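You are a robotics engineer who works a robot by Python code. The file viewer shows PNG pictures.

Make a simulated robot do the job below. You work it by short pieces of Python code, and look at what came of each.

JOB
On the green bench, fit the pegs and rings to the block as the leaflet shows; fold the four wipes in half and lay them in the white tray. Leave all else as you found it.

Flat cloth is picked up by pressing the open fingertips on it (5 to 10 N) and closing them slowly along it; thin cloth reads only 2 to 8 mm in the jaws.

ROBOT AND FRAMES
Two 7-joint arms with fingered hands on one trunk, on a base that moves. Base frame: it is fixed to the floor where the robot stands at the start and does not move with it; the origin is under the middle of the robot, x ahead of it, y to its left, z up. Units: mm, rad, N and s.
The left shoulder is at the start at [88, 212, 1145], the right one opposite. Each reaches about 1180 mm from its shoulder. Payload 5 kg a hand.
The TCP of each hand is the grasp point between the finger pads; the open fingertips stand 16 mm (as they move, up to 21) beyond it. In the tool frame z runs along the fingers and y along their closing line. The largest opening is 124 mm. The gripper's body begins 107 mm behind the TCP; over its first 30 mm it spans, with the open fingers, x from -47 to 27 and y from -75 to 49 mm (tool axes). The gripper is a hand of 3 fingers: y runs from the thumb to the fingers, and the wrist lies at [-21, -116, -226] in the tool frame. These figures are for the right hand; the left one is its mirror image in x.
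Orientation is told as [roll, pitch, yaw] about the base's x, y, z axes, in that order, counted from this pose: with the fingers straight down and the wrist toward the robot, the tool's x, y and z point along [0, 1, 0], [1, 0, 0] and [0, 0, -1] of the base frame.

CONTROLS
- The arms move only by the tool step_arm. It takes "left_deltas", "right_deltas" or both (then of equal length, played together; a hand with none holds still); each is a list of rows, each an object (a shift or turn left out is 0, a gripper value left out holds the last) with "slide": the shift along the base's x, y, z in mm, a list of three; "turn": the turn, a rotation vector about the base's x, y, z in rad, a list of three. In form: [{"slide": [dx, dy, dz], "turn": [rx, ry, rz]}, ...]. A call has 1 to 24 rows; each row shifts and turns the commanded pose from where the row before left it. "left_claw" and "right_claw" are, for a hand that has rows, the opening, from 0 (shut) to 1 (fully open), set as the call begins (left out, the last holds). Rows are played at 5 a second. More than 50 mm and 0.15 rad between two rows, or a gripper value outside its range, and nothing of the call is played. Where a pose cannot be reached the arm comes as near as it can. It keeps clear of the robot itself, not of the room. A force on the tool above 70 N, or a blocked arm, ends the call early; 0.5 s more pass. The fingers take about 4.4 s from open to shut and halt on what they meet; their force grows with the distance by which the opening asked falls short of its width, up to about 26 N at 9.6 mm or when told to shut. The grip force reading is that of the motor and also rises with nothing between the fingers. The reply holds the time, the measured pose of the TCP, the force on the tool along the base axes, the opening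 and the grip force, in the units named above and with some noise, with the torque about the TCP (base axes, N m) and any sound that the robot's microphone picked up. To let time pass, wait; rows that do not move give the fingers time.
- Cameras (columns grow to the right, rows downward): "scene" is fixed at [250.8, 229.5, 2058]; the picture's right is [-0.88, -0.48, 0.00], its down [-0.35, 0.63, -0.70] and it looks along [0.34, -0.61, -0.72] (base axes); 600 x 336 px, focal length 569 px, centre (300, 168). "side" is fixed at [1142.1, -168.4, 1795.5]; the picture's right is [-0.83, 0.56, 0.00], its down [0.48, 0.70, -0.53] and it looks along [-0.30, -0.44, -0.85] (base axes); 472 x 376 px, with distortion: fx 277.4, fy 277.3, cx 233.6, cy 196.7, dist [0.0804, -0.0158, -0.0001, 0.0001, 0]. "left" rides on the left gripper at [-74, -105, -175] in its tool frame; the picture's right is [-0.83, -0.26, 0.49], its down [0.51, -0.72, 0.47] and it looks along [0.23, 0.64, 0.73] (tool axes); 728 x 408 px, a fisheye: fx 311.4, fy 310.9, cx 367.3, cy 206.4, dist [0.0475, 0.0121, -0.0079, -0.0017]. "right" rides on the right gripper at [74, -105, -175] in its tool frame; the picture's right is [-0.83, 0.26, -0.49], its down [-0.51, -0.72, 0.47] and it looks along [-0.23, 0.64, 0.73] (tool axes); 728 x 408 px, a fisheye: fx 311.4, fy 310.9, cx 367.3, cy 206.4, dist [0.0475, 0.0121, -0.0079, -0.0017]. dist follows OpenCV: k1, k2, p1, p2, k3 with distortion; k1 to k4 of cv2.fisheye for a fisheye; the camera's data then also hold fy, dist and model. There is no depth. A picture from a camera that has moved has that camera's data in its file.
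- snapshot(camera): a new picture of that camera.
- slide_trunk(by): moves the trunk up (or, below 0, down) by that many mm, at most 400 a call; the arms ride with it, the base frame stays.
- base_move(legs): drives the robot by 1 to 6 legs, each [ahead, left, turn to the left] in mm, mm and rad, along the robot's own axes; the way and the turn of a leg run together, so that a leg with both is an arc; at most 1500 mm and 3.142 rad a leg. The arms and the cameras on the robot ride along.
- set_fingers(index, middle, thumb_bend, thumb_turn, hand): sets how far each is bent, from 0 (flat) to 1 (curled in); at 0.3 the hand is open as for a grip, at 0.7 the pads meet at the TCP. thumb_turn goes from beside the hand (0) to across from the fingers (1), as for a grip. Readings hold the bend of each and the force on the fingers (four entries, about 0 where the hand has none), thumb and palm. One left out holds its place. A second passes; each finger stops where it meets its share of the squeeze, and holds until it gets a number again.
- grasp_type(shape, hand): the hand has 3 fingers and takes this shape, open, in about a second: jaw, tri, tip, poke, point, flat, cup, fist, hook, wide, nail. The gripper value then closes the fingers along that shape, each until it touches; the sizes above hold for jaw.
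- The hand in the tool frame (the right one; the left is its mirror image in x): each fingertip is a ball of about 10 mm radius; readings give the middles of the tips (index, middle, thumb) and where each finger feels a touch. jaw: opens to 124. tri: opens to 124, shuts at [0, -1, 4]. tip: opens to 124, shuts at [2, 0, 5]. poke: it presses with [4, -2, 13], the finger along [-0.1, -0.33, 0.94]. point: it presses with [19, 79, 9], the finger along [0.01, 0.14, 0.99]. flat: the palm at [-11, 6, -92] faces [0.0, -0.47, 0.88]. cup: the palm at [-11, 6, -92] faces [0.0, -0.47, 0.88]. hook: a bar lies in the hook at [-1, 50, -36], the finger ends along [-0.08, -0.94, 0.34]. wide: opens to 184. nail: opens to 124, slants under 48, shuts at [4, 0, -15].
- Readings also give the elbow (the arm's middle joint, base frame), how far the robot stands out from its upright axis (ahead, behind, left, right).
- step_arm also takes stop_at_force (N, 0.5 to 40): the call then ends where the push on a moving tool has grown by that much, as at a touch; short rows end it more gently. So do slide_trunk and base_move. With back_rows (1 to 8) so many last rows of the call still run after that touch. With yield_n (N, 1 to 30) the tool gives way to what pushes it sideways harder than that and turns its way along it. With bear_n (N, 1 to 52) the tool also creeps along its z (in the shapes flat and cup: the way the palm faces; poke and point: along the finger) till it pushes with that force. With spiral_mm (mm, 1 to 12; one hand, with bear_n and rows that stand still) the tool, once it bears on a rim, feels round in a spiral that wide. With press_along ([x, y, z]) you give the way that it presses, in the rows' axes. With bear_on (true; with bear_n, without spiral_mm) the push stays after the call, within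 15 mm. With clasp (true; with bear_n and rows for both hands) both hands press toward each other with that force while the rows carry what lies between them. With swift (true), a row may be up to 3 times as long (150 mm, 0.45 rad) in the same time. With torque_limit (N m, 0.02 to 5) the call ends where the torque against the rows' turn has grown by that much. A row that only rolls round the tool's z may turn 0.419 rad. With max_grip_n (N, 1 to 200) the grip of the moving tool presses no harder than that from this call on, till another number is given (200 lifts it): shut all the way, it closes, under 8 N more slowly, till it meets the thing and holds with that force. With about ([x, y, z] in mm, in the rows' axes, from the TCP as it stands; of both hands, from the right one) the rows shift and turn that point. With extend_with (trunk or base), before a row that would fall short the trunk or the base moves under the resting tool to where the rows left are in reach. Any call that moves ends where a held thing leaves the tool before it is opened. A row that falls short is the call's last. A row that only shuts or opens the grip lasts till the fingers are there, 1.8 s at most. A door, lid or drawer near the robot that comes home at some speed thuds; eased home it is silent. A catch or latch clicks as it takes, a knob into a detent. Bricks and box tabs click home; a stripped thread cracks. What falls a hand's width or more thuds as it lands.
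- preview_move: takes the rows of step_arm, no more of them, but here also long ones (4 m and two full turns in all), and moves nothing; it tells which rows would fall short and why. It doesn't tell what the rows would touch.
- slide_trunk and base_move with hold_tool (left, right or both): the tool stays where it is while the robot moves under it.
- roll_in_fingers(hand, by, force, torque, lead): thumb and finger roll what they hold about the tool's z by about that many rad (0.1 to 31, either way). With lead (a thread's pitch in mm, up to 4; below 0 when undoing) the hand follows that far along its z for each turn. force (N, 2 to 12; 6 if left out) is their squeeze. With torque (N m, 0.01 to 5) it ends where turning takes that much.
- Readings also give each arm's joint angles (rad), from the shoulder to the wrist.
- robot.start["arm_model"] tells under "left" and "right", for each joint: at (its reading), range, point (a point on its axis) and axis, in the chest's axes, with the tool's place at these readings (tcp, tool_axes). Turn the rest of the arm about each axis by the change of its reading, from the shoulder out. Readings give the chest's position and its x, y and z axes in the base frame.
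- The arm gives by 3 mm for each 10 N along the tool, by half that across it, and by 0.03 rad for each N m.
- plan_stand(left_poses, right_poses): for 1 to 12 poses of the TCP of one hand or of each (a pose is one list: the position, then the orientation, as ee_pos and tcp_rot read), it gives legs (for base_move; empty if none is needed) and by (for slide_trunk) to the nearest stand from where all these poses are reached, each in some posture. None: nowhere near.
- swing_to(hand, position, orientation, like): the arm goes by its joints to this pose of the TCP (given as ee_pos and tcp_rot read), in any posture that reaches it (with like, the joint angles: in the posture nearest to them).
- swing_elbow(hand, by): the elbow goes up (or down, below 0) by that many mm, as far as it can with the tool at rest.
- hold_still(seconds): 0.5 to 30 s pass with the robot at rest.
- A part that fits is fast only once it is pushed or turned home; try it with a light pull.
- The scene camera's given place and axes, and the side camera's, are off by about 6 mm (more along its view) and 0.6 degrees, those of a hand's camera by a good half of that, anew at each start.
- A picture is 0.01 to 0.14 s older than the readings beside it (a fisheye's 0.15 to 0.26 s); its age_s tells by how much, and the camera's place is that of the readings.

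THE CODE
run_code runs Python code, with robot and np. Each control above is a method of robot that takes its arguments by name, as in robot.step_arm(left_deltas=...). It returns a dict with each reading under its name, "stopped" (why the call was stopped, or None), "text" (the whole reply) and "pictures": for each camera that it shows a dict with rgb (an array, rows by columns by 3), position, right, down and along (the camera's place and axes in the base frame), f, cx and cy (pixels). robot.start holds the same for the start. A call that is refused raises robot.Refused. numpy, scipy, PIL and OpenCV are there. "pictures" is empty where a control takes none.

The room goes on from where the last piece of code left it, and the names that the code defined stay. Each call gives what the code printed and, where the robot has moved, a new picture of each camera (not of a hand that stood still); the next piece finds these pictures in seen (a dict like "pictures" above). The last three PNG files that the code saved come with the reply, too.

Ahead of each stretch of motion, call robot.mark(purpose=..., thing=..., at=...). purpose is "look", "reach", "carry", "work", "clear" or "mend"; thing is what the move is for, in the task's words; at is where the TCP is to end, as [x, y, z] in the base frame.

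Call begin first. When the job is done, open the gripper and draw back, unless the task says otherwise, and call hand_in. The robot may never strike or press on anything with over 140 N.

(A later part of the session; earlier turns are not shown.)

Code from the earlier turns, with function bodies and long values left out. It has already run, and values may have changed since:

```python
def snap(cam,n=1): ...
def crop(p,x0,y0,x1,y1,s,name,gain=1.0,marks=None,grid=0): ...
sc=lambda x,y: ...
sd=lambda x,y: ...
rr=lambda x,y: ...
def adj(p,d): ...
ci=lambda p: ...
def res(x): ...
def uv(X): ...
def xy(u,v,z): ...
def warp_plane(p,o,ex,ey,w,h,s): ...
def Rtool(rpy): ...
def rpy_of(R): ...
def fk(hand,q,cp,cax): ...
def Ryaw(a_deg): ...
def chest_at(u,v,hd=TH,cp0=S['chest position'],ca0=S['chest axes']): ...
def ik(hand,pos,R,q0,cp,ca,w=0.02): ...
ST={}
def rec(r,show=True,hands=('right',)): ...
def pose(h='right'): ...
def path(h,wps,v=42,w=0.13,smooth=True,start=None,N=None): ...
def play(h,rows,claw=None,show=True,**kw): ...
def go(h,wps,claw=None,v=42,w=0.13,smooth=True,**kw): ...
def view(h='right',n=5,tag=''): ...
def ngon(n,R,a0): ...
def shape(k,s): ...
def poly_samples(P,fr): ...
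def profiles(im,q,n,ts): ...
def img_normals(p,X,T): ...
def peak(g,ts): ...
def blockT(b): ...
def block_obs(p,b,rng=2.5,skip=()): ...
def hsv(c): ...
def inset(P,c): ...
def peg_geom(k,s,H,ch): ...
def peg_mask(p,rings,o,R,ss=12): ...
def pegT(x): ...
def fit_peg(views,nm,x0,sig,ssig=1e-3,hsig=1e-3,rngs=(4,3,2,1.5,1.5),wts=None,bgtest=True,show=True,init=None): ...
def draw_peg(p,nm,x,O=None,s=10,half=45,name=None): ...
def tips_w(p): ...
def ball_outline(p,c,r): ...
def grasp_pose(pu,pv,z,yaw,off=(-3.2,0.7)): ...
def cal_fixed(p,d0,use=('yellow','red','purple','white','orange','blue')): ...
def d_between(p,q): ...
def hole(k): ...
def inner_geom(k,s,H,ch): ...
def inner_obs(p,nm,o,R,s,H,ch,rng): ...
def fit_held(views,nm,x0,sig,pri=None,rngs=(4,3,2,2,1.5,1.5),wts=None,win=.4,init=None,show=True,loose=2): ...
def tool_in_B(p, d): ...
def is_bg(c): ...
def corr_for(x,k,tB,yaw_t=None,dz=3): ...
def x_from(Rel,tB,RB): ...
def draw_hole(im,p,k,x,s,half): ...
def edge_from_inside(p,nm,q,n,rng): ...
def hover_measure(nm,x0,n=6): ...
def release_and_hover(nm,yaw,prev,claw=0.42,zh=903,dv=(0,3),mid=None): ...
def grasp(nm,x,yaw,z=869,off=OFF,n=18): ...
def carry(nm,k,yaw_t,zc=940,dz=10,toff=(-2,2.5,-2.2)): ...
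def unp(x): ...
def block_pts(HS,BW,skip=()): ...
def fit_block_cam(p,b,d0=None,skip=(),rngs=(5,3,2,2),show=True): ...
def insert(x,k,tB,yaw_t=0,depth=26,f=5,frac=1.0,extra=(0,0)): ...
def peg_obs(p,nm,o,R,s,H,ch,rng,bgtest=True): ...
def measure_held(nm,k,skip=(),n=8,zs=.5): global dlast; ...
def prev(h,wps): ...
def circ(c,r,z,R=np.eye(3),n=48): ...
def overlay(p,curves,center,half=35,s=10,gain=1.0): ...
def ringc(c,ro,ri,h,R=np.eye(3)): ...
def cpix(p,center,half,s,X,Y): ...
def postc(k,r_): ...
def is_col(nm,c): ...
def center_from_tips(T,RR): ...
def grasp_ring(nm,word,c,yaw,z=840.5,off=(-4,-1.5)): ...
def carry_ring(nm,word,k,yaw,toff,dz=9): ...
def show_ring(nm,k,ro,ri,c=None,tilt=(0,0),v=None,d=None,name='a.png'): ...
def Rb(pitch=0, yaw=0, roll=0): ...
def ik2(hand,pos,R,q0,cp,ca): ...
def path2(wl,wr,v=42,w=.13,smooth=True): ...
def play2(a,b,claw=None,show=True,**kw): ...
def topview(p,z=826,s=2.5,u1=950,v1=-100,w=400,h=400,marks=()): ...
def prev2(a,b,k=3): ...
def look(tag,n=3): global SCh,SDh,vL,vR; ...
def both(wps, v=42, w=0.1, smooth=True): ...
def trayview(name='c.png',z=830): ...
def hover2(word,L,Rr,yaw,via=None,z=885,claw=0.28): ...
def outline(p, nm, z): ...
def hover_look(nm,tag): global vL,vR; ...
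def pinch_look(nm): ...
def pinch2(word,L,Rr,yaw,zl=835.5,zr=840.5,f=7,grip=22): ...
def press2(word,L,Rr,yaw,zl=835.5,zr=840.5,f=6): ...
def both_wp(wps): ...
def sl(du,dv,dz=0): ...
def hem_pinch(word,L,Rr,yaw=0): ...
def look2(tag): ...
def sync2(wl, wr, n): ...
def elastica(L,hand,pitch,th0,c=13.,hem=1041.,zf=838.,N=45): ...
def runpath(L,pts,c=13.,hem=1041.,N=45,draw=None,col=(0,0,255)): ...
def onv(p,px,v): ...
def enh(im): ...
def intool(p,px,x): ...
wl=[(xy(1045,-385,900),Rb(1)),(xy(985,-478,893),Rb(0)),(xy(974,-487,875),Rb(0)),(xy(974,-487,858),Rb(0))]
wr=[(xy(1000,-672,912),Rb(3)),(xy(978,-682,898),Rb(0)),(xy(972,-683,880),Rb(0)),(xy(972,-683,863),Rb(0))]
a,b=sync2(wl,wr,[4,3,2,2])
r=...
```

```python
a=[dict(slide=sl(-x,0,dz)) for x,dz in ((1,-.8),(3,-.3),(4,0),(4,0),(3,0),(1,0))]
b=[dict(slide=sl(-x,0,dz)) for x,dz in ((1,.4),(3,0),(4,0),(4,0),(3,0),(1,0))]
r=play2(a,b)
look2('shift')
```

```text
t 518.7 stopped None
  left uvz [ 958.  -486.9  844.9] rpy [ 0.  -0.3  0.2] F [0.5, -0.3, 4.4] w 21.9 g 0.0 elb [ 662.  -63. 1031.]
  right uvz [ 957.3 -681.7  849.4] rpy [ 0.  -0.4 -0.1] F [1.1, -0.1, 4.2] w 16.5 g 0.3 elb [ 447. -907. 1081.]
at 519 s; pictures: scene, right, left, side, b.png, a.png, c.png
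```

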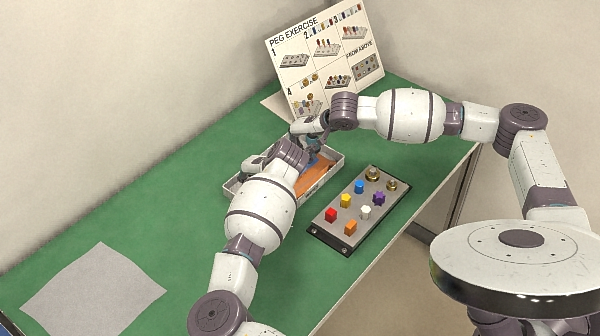

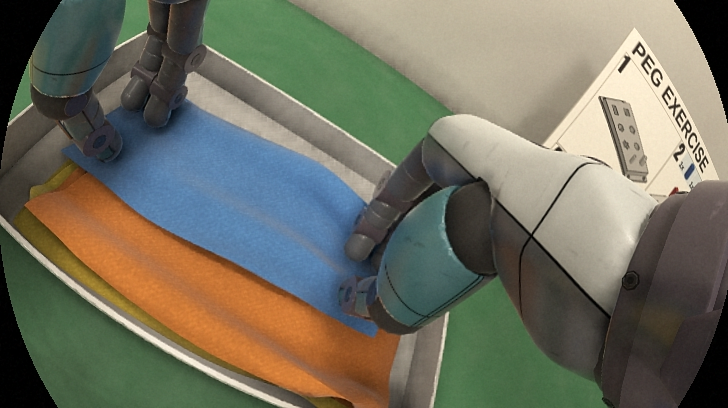

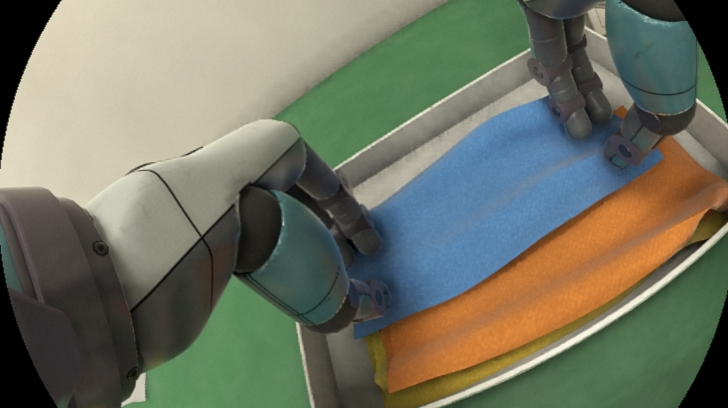

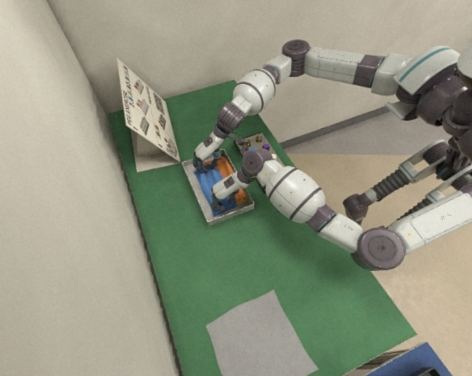

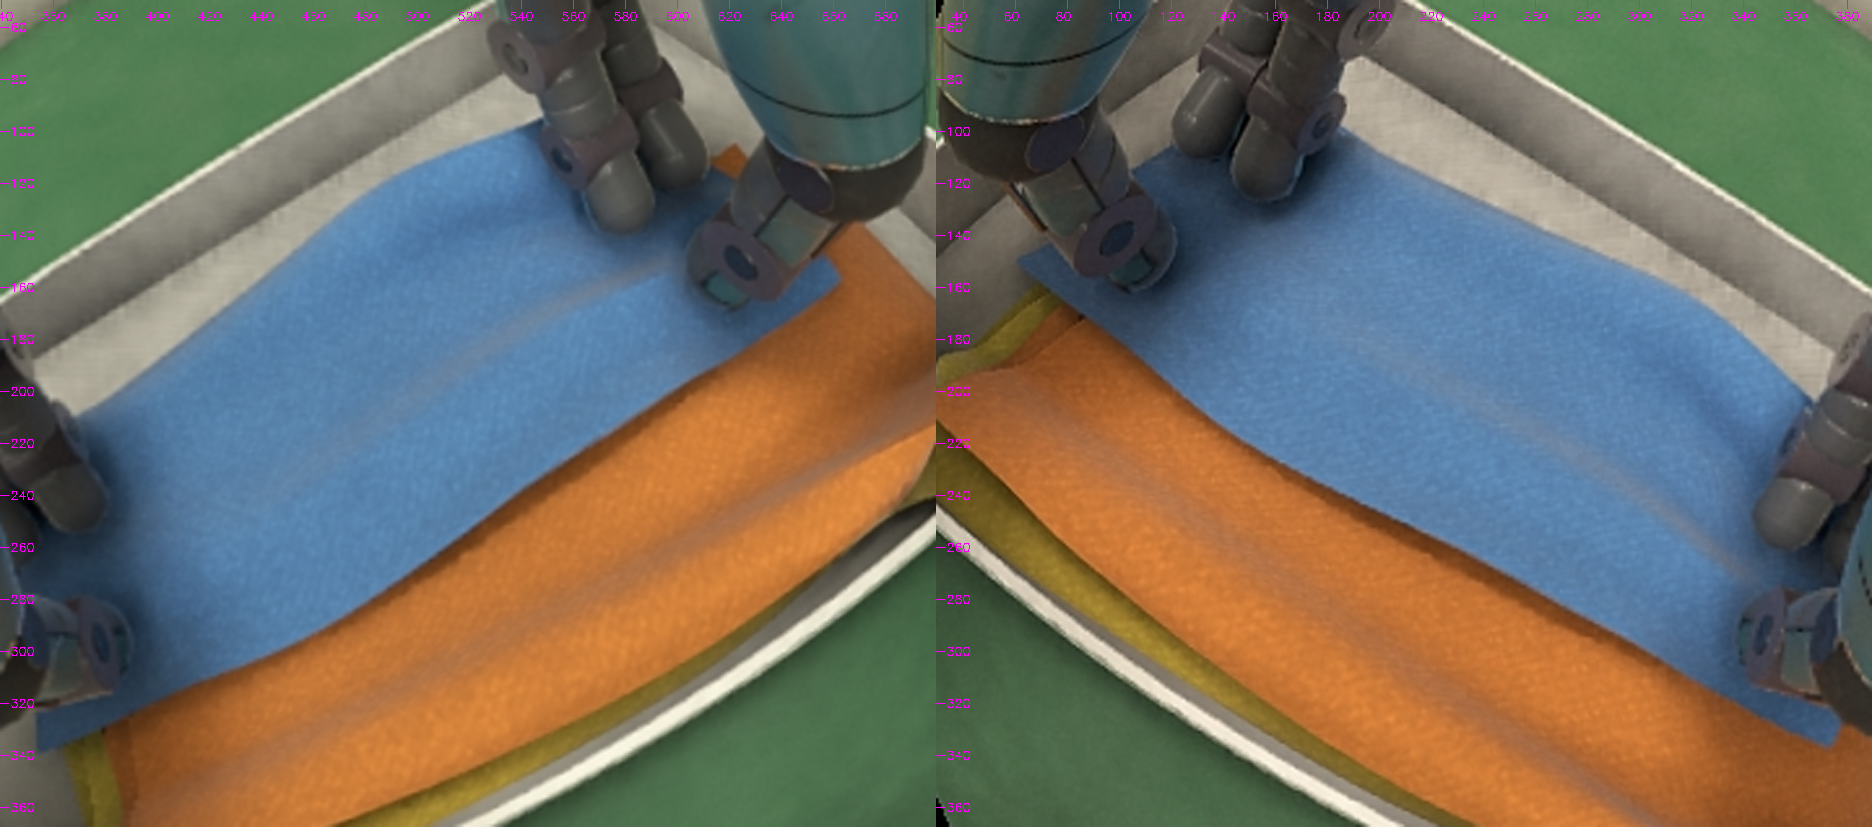

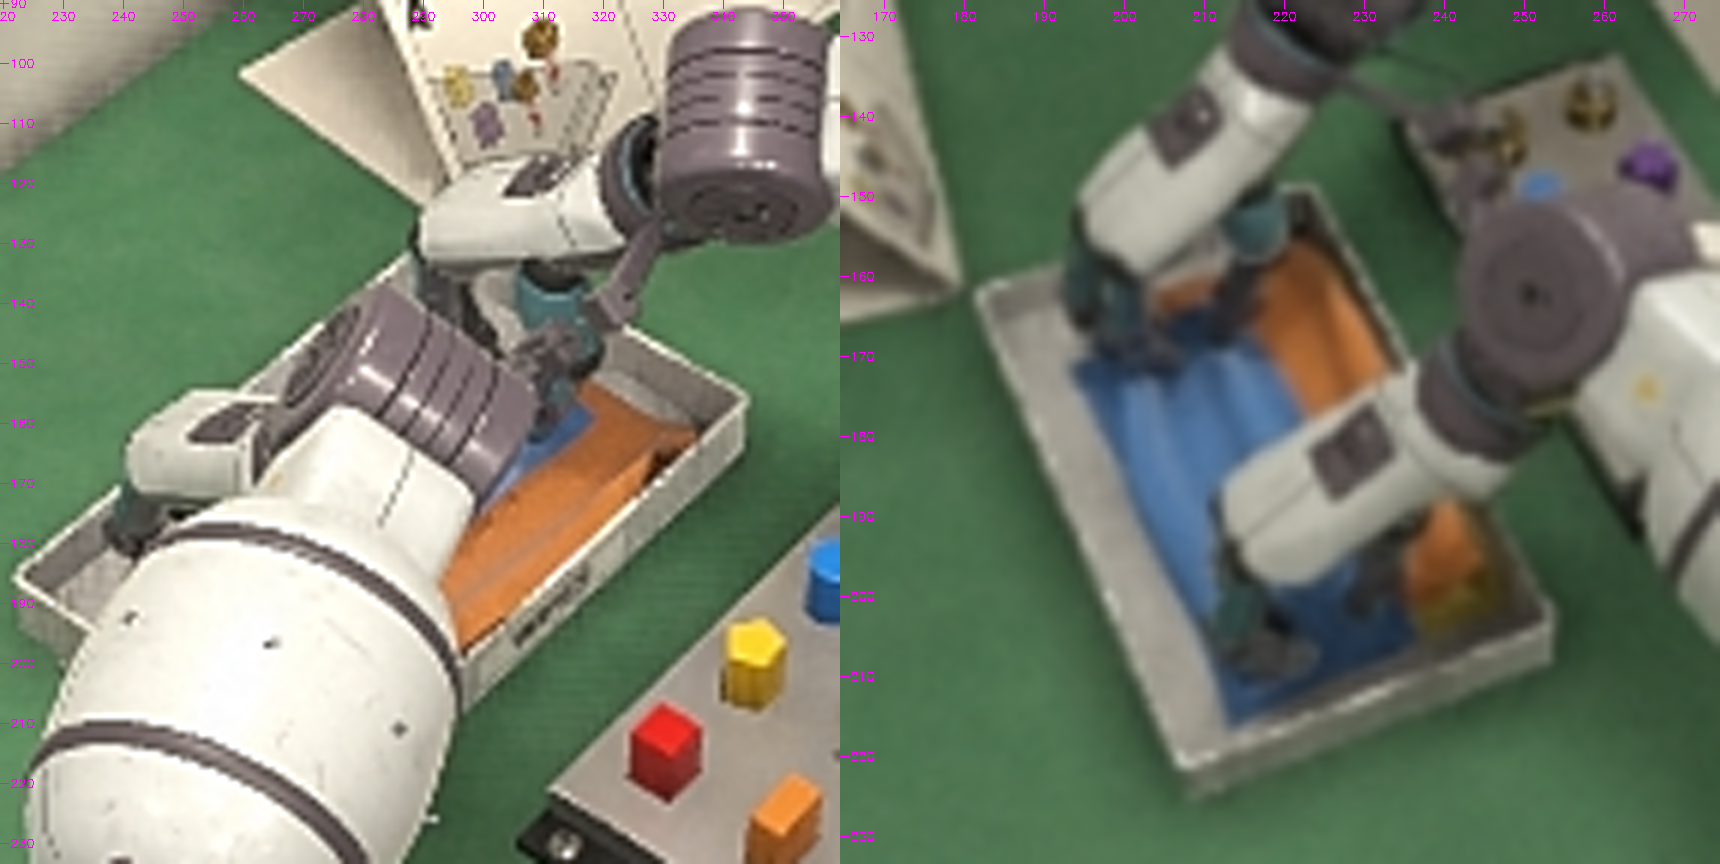

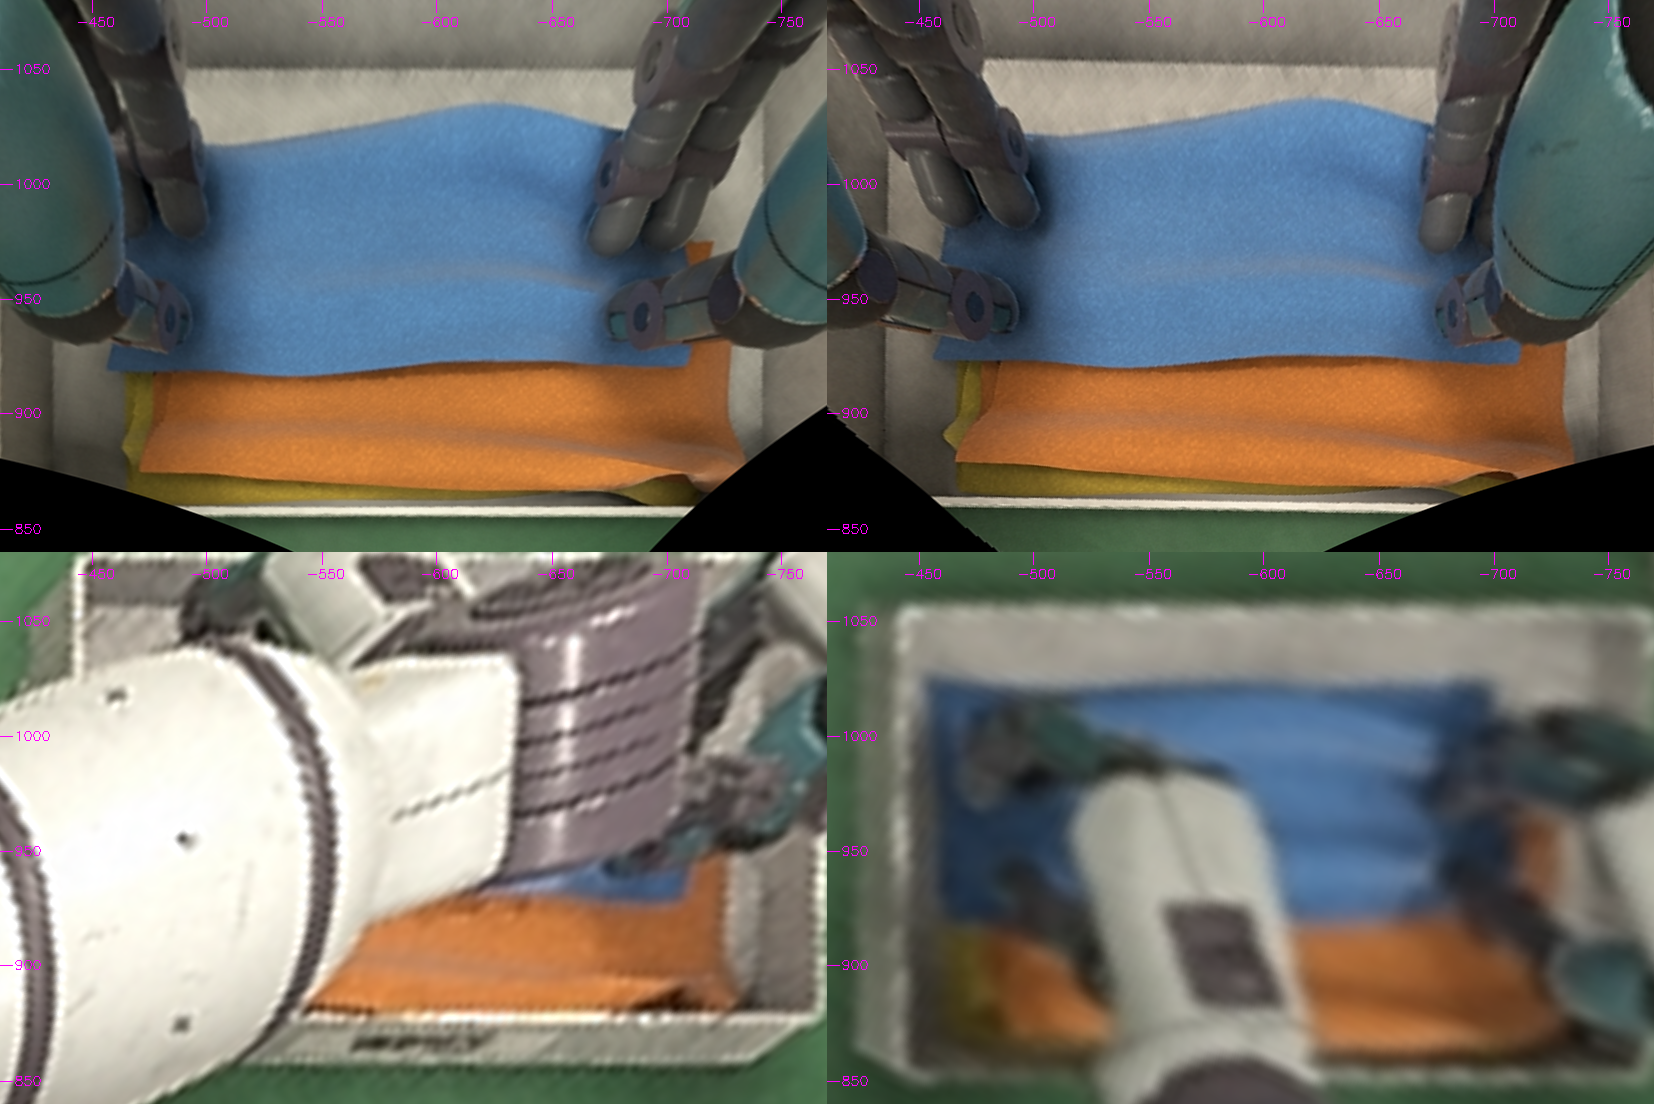

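```python
robot.mark(purpose='mend',thing='blue wipe',at=list(xy(993,-683,885)))
wl=[(xy(958,-487,860),Rb(0)),(xy(975,-487,876),Rb(4)),(xy(995,-487,874),Rb(8))]
wr=[(xy(957,-682,868),Rb(0)),(xy(972,-683,890),Rb(4)),(xy(993,-683,886),Rb(8))]
a,b=sync2(wl,wr,[2,2,2])
r=play2(a[:3],b[:3],show=False)
r=play2(a[3:],b[3:],claw=0.24)
print(ST['left_fingertips'],ST['right_fingertips'])
look2('over tuck')
```

```text
t 521.3 stopped None
  left uvz [ 995.2 -486.8  871.9] rpy [-0.1  8.1 -0.3] F [-0.7, -0.3, 1.6] w 26.7 g 0.1 elb [ 668.  -98. 1059.]
  right uvz [ 991.7 -682.8  883.6] rpy [0.1 8.4 0.1] F [-0.4, 0.2, -0.1] w 29.4 g 0.0 elb [ 501. -871. 1097.]
[[-9.1, 23.8, 5.2], [14.8, 23.5, 4.6], [-0.2, -25.3, 3.8]] [[8.9, 25.6, 4.6], [-15.1, 24.3, 4.8], [0.2, -25.0, 1.7]]
at 521 s; pictures: scene, right, left, side, b.png, a.png, c.png
```

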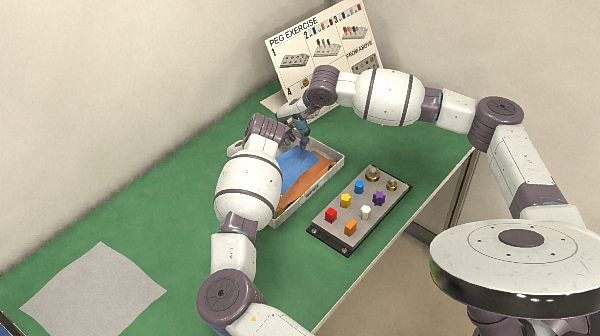

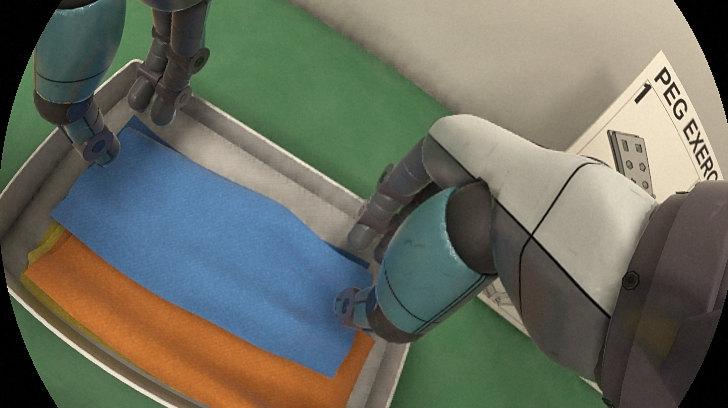

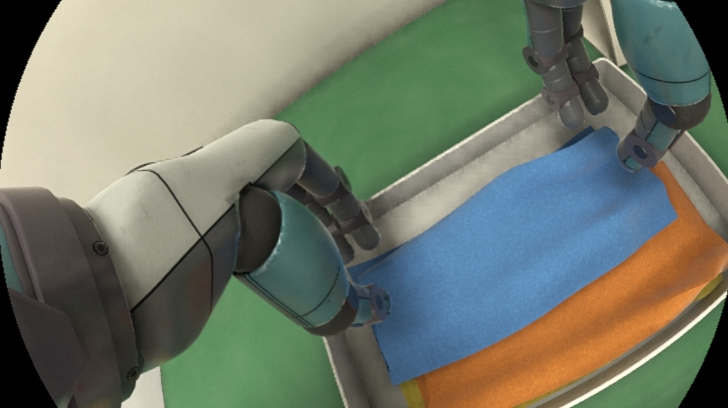

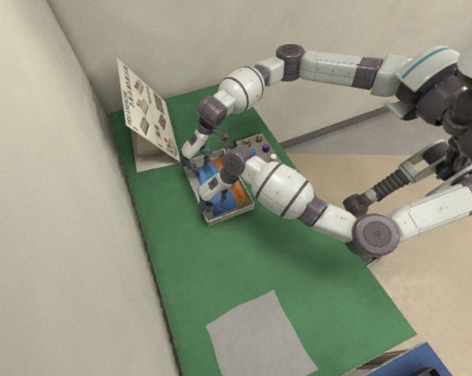

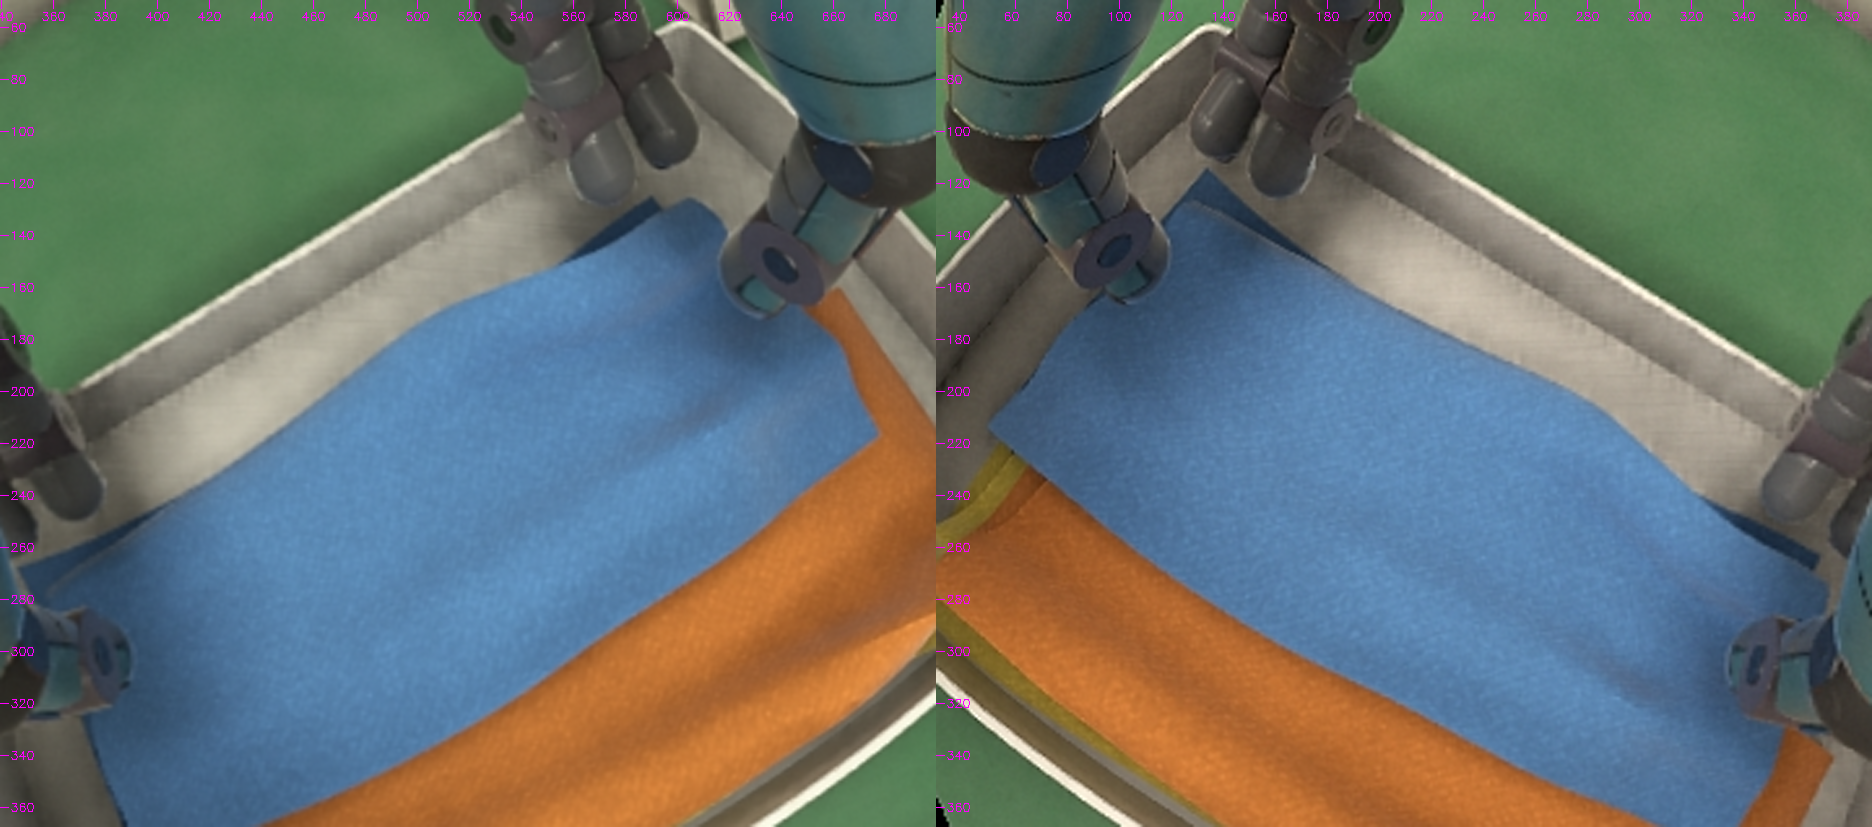

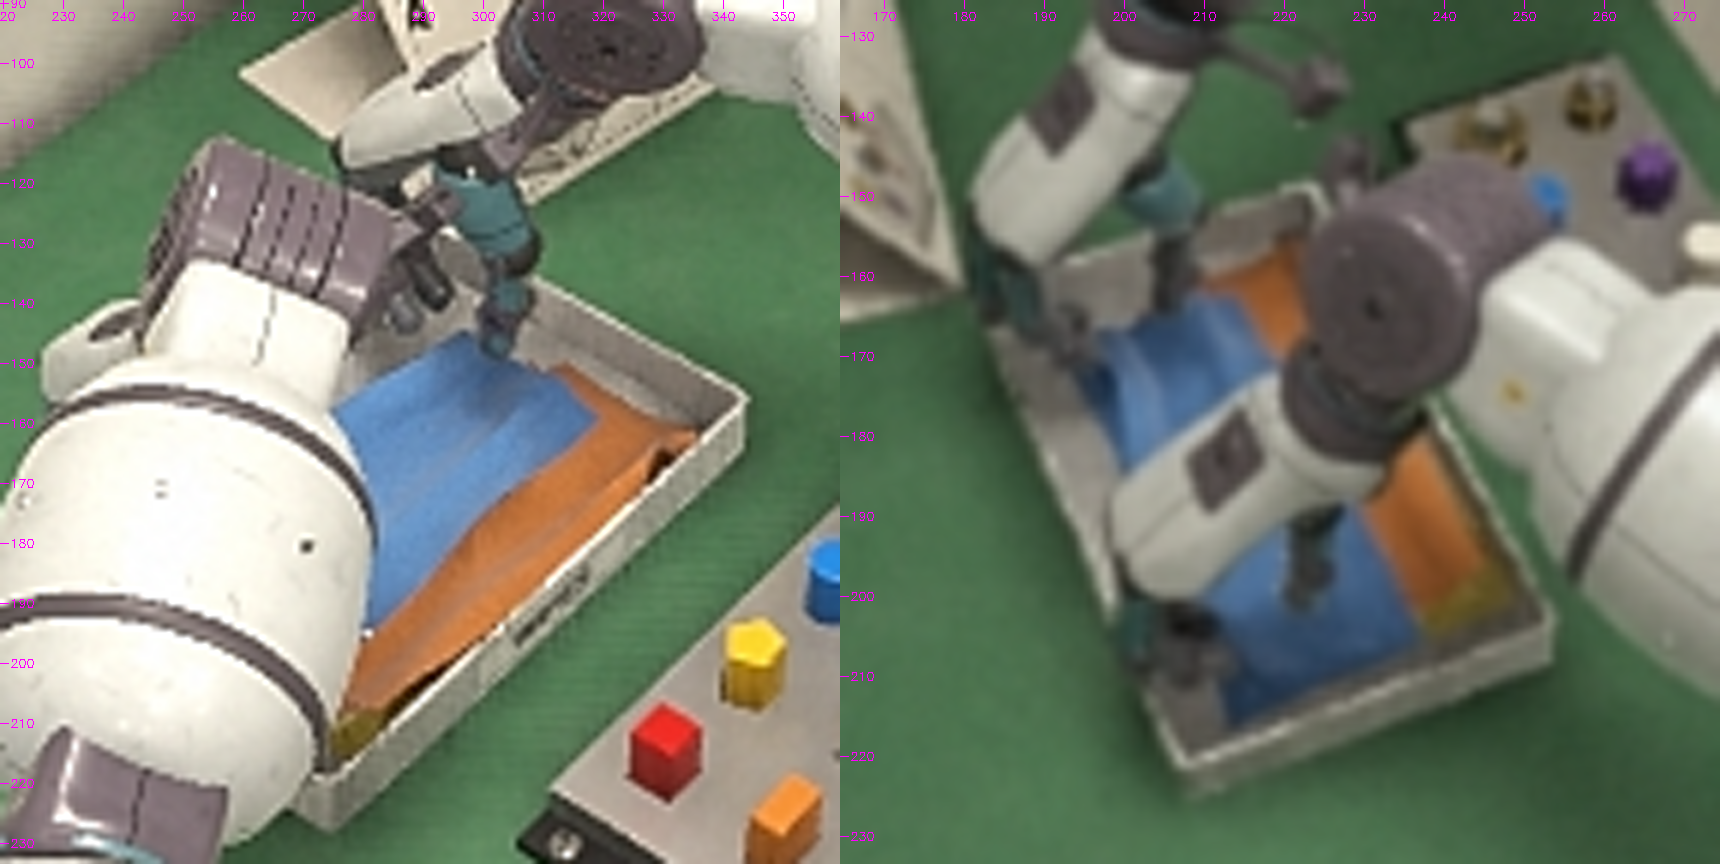

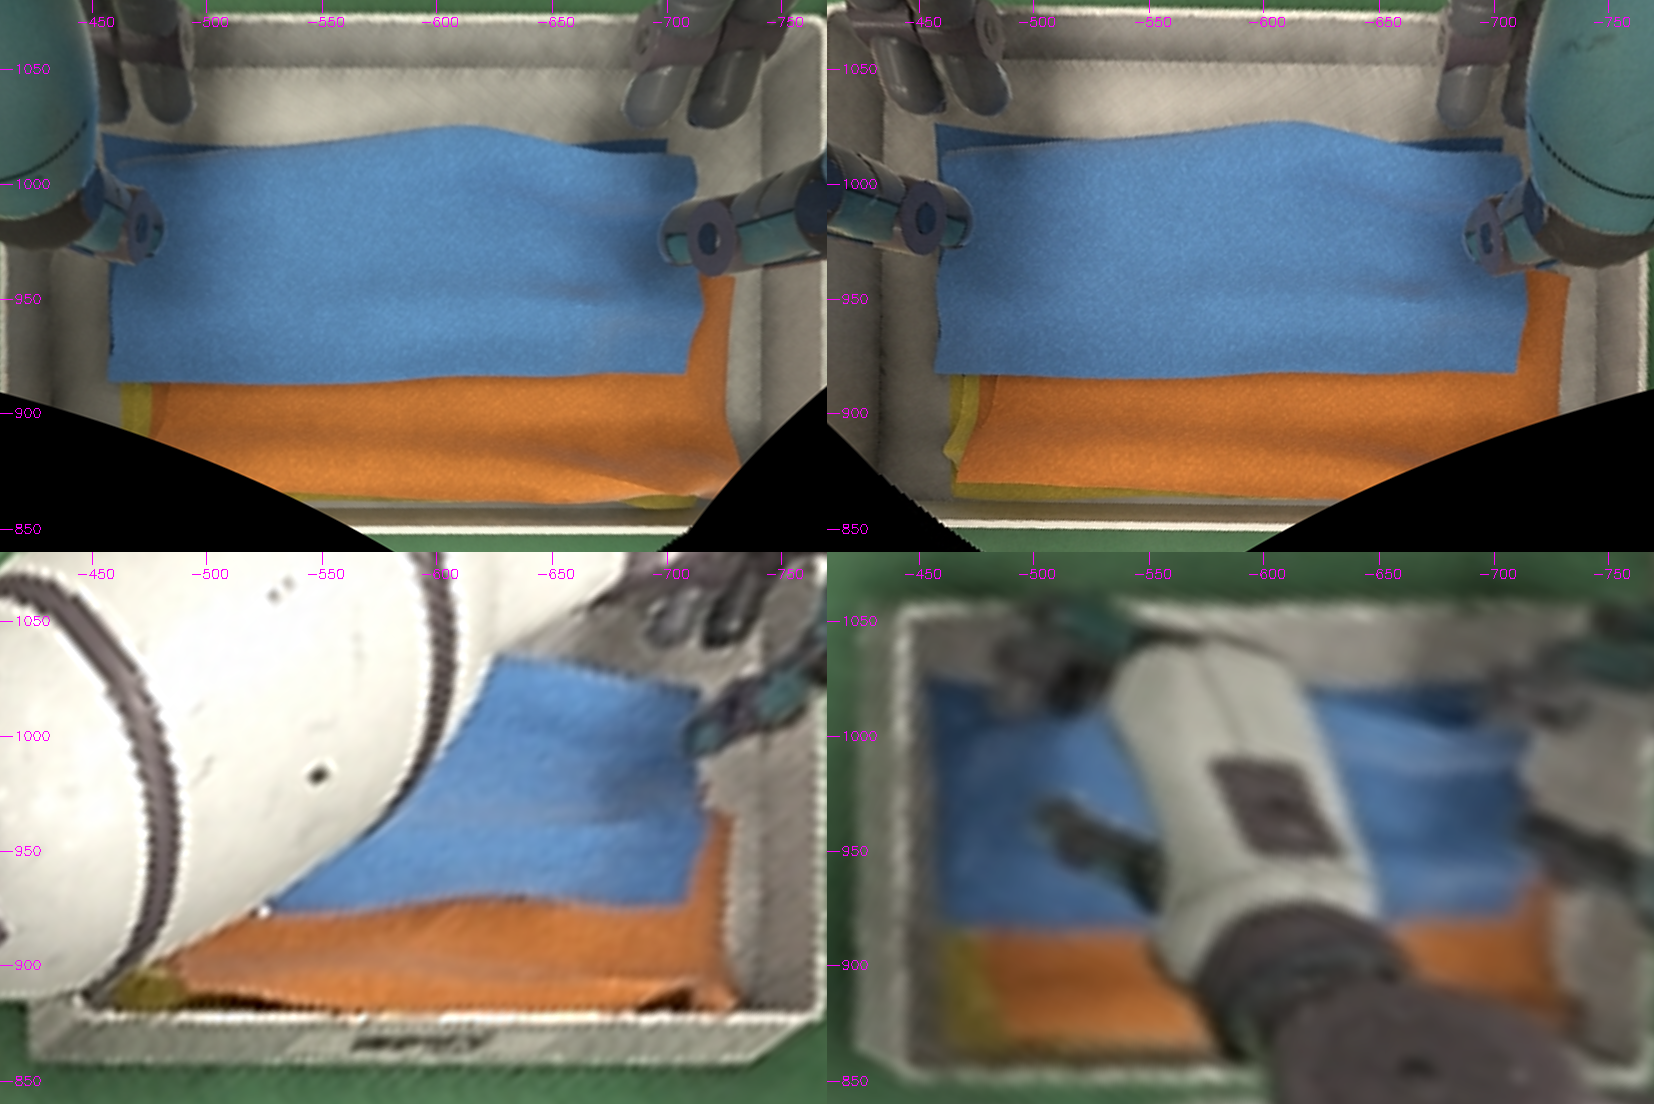

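```python
robot.mark(purpose='mend',thing='blue wipe',at=list(xy(985,-684,852)))
wl=[(xy(999,-487,860),Rb(8)),(xy(999,-487,845.8),Rb(8))]
wr=[(xy(993.5,-684,868),Rb(5)),(xy(993.5,-684,852),Rb(5))]
a,b=sync2(wl,wr,[2,3])
r=play2(a,b,stop_at_force=4)
look2('down tuck')
```

```text
t 523.4 stopped stopped in row 7 (left hand): the force on the tool changed by as much as was asked; the commanded pose now lies on the row's line, as far along as the tool got
  left uvz [ 998.2 -487.6  851.8] rpy [-0.1  7.8  0.2] F [-2.5, 0.2, 3.3] w 27.3 g 0.0 elb [ 666. -102. 1048.]
  right uvz [ 993.3 -685.3  855.1] rpy [-0.1  5.1 -0. ] F [-0.3, 0.2, 0.4] w 29.4 g 0.0 elb [ 490. -878. 1083.]
STOPPED stopped in row 7 (left hand): the force on the tool changed by as much as was asked; the commanded pose now lies on the row's line, as far along as the tool got
at 524 s; pictures: scene, right, left, side, b.png, a.png, c.png
```

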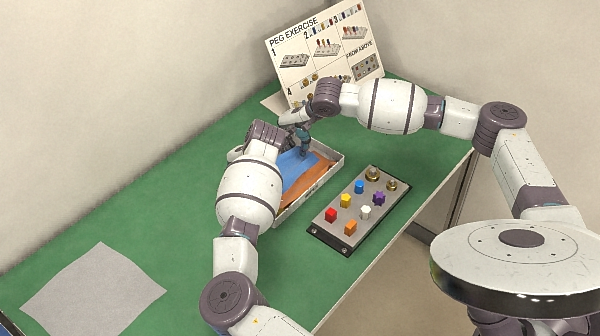

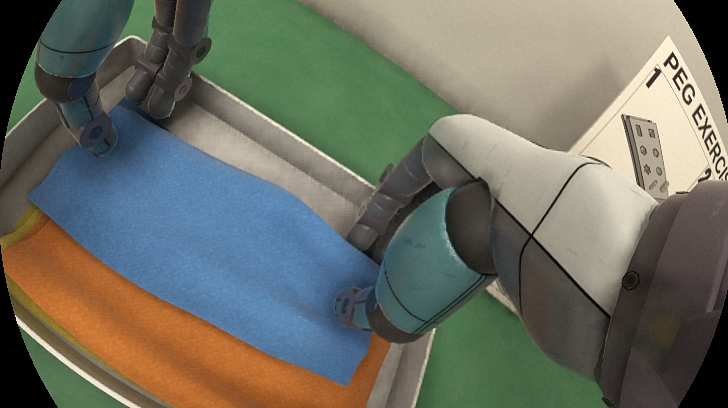

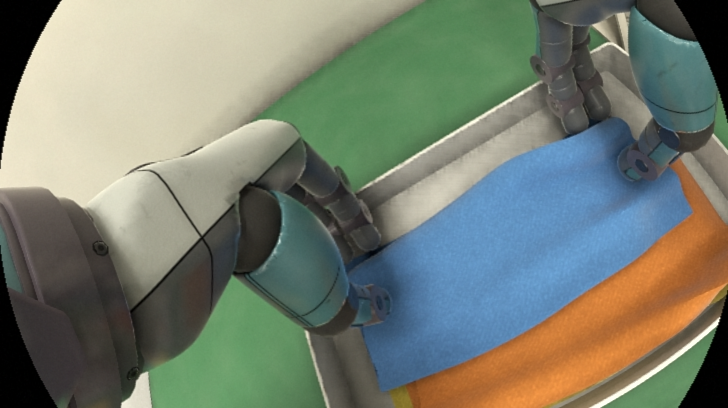

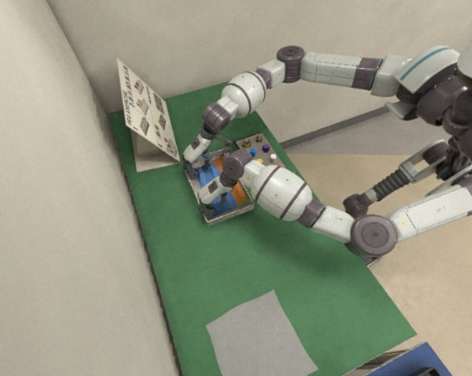

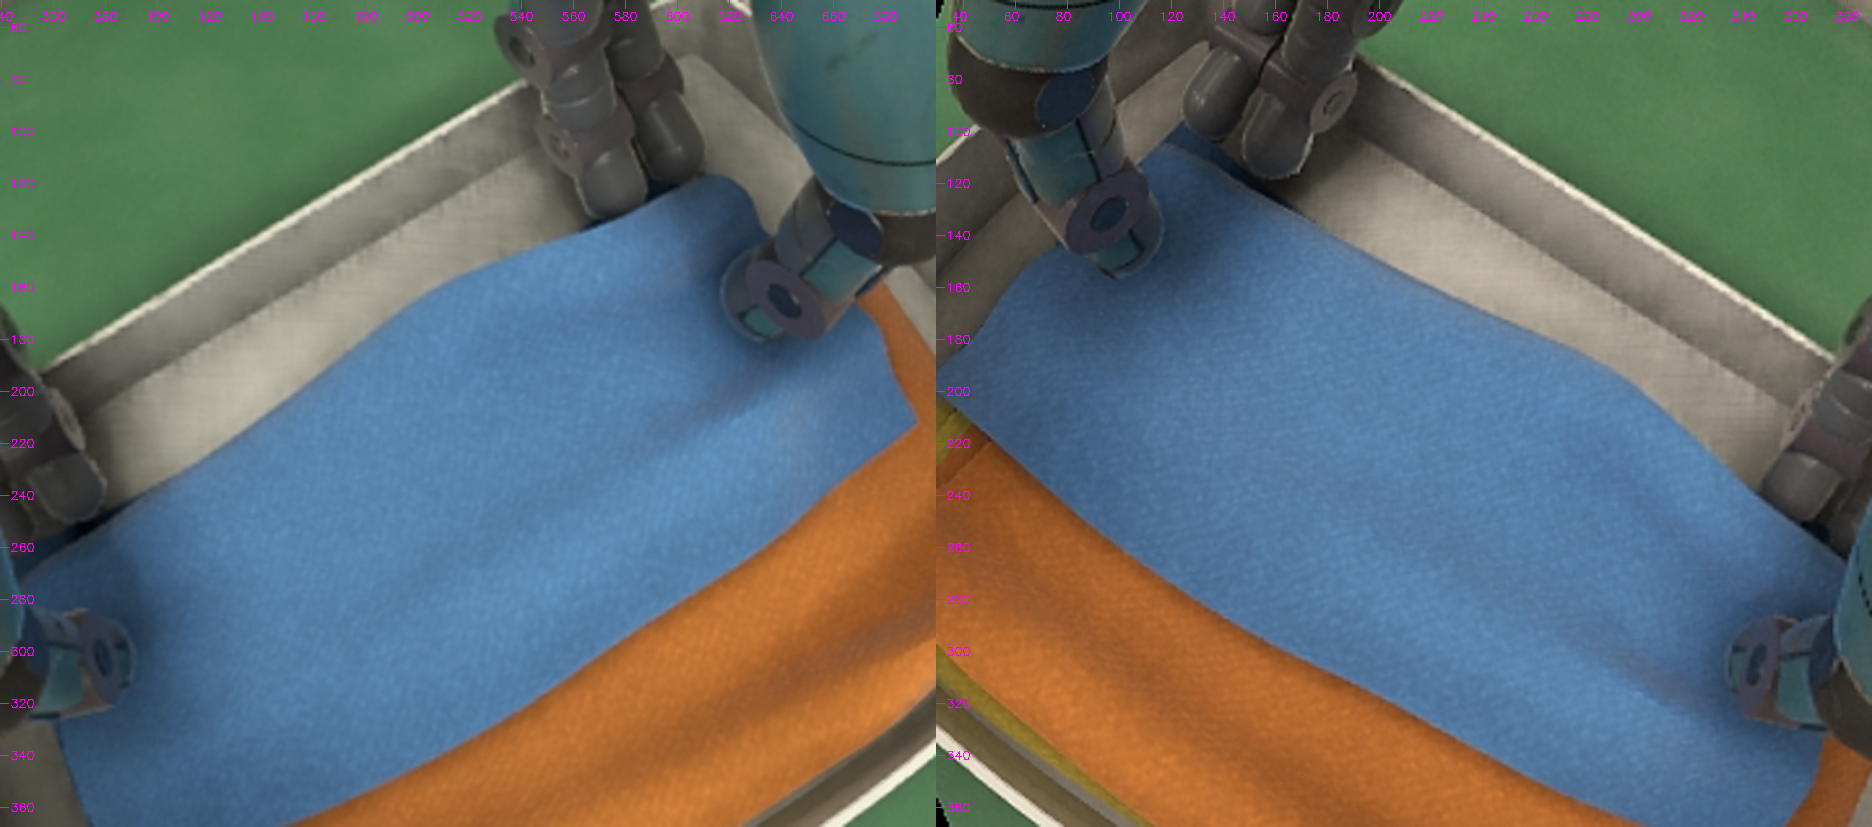

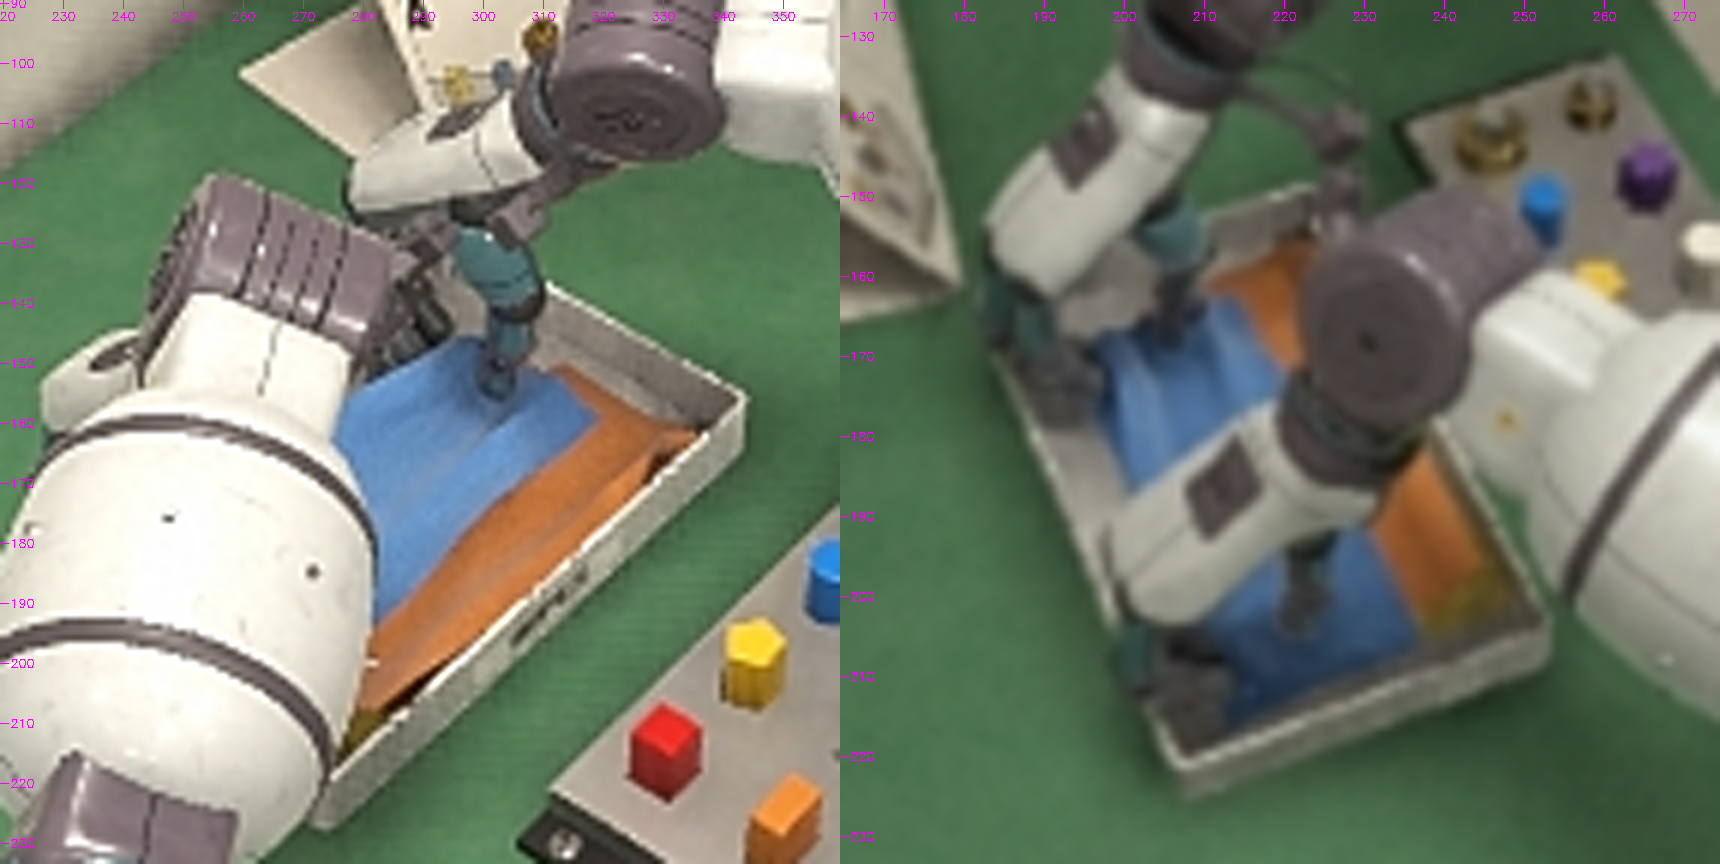

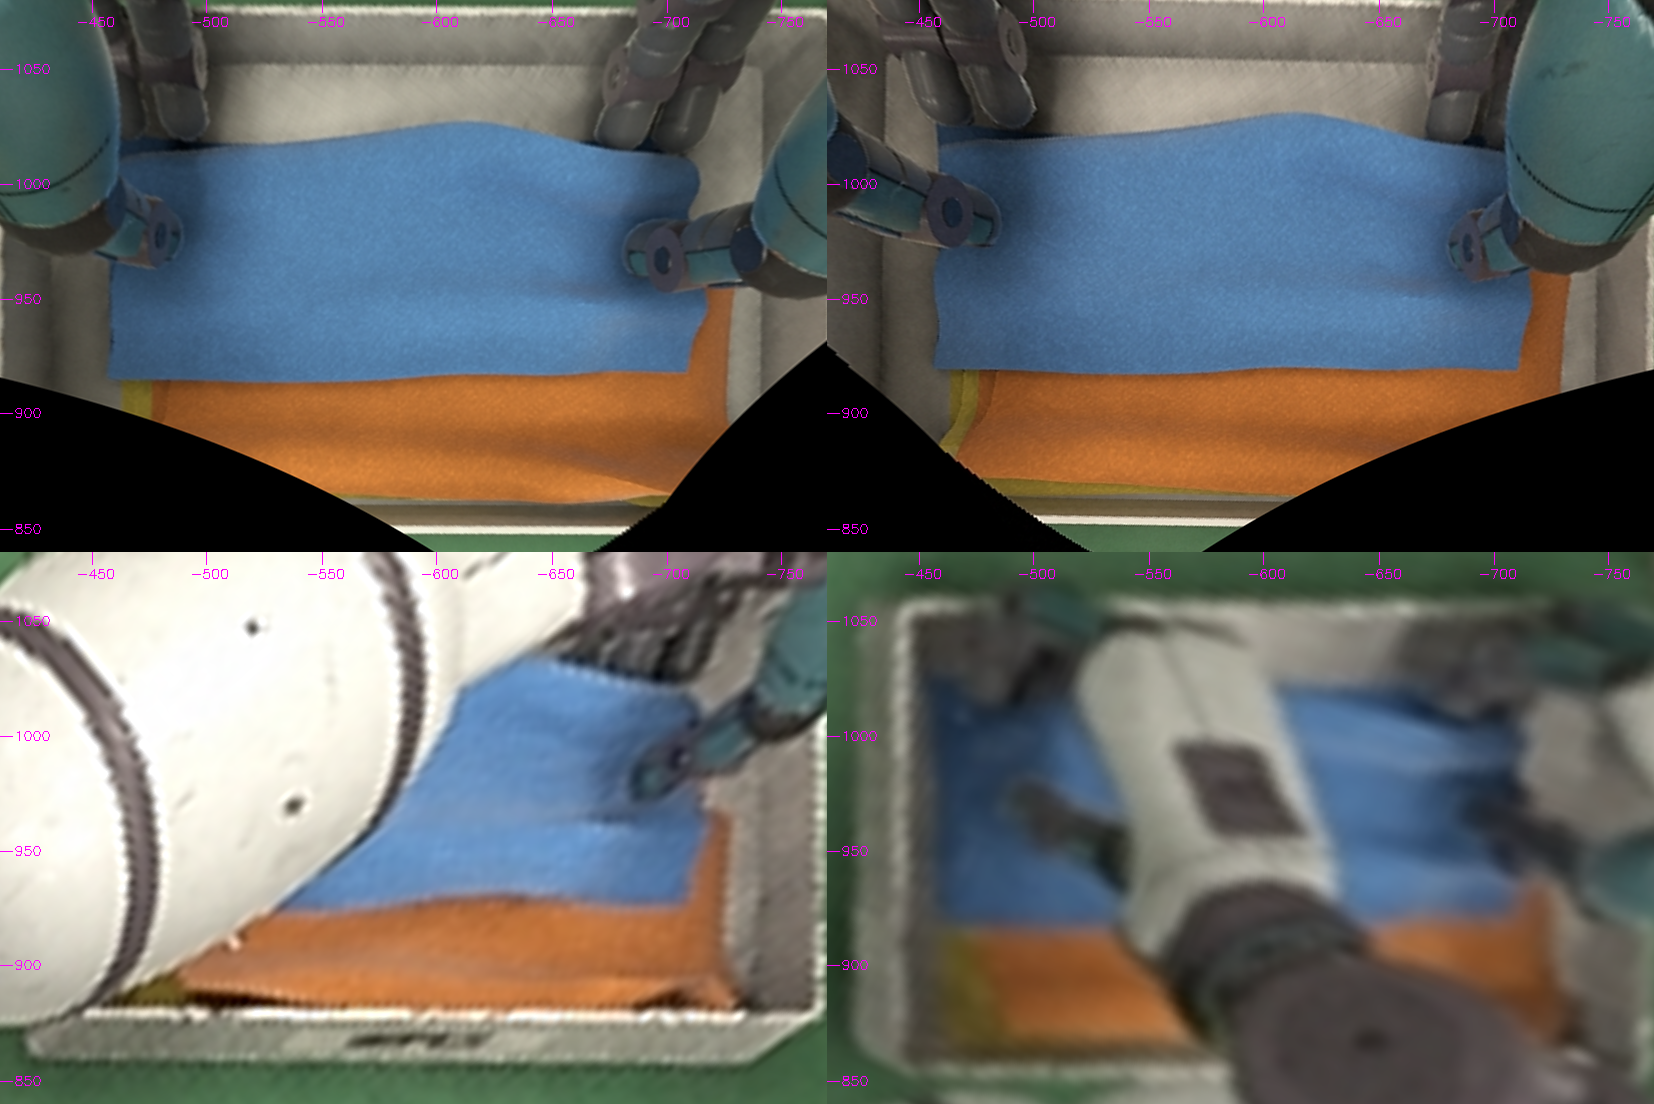

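```python
wl=[(xy(994.5,-487,851),Rb(7)),(xy(993.5,-487,845.6),Rb(7))]
wr=[(xy(992.5,-684,853),Rb(5)),(xy(992,-684,851.5),Rb(5))]
a,b=sync2(wl,wr,[1,2])
r=play2(a,b)
if abs(r['left_contact_force'][0]+.6)<1.5 and r['left_contact_force'][2]<3:
    rows=[dict(slide=sl(-1.2,0))]*5+[{}]*3
    r=play2(rows,rows,claw=0.0,max_grip_n=22)
    print(ST['left_fingertips'],ST['right_fingertips'])
look2('pinch tuck')
```

```text
t 525.1 stopped None
  left uvz [ 994.6 -486.4  845.9] rpy [0.3 7.2 0.1] F [-1.8, 1.1, 3.0] w 27.9 g 0.0 elb [ 665.  -98. 1044.]
  right uvz [ 992.2 -683.6  851.4] rpy [-0.1  5.1 -0. ] F [-0.1, 0.2, 0.2] w 29.4 g 0.2 elb [ 490. -879. 1081.]
at 525 s; pictures: scene, right, left, side, b.png, a.png, c.png
```

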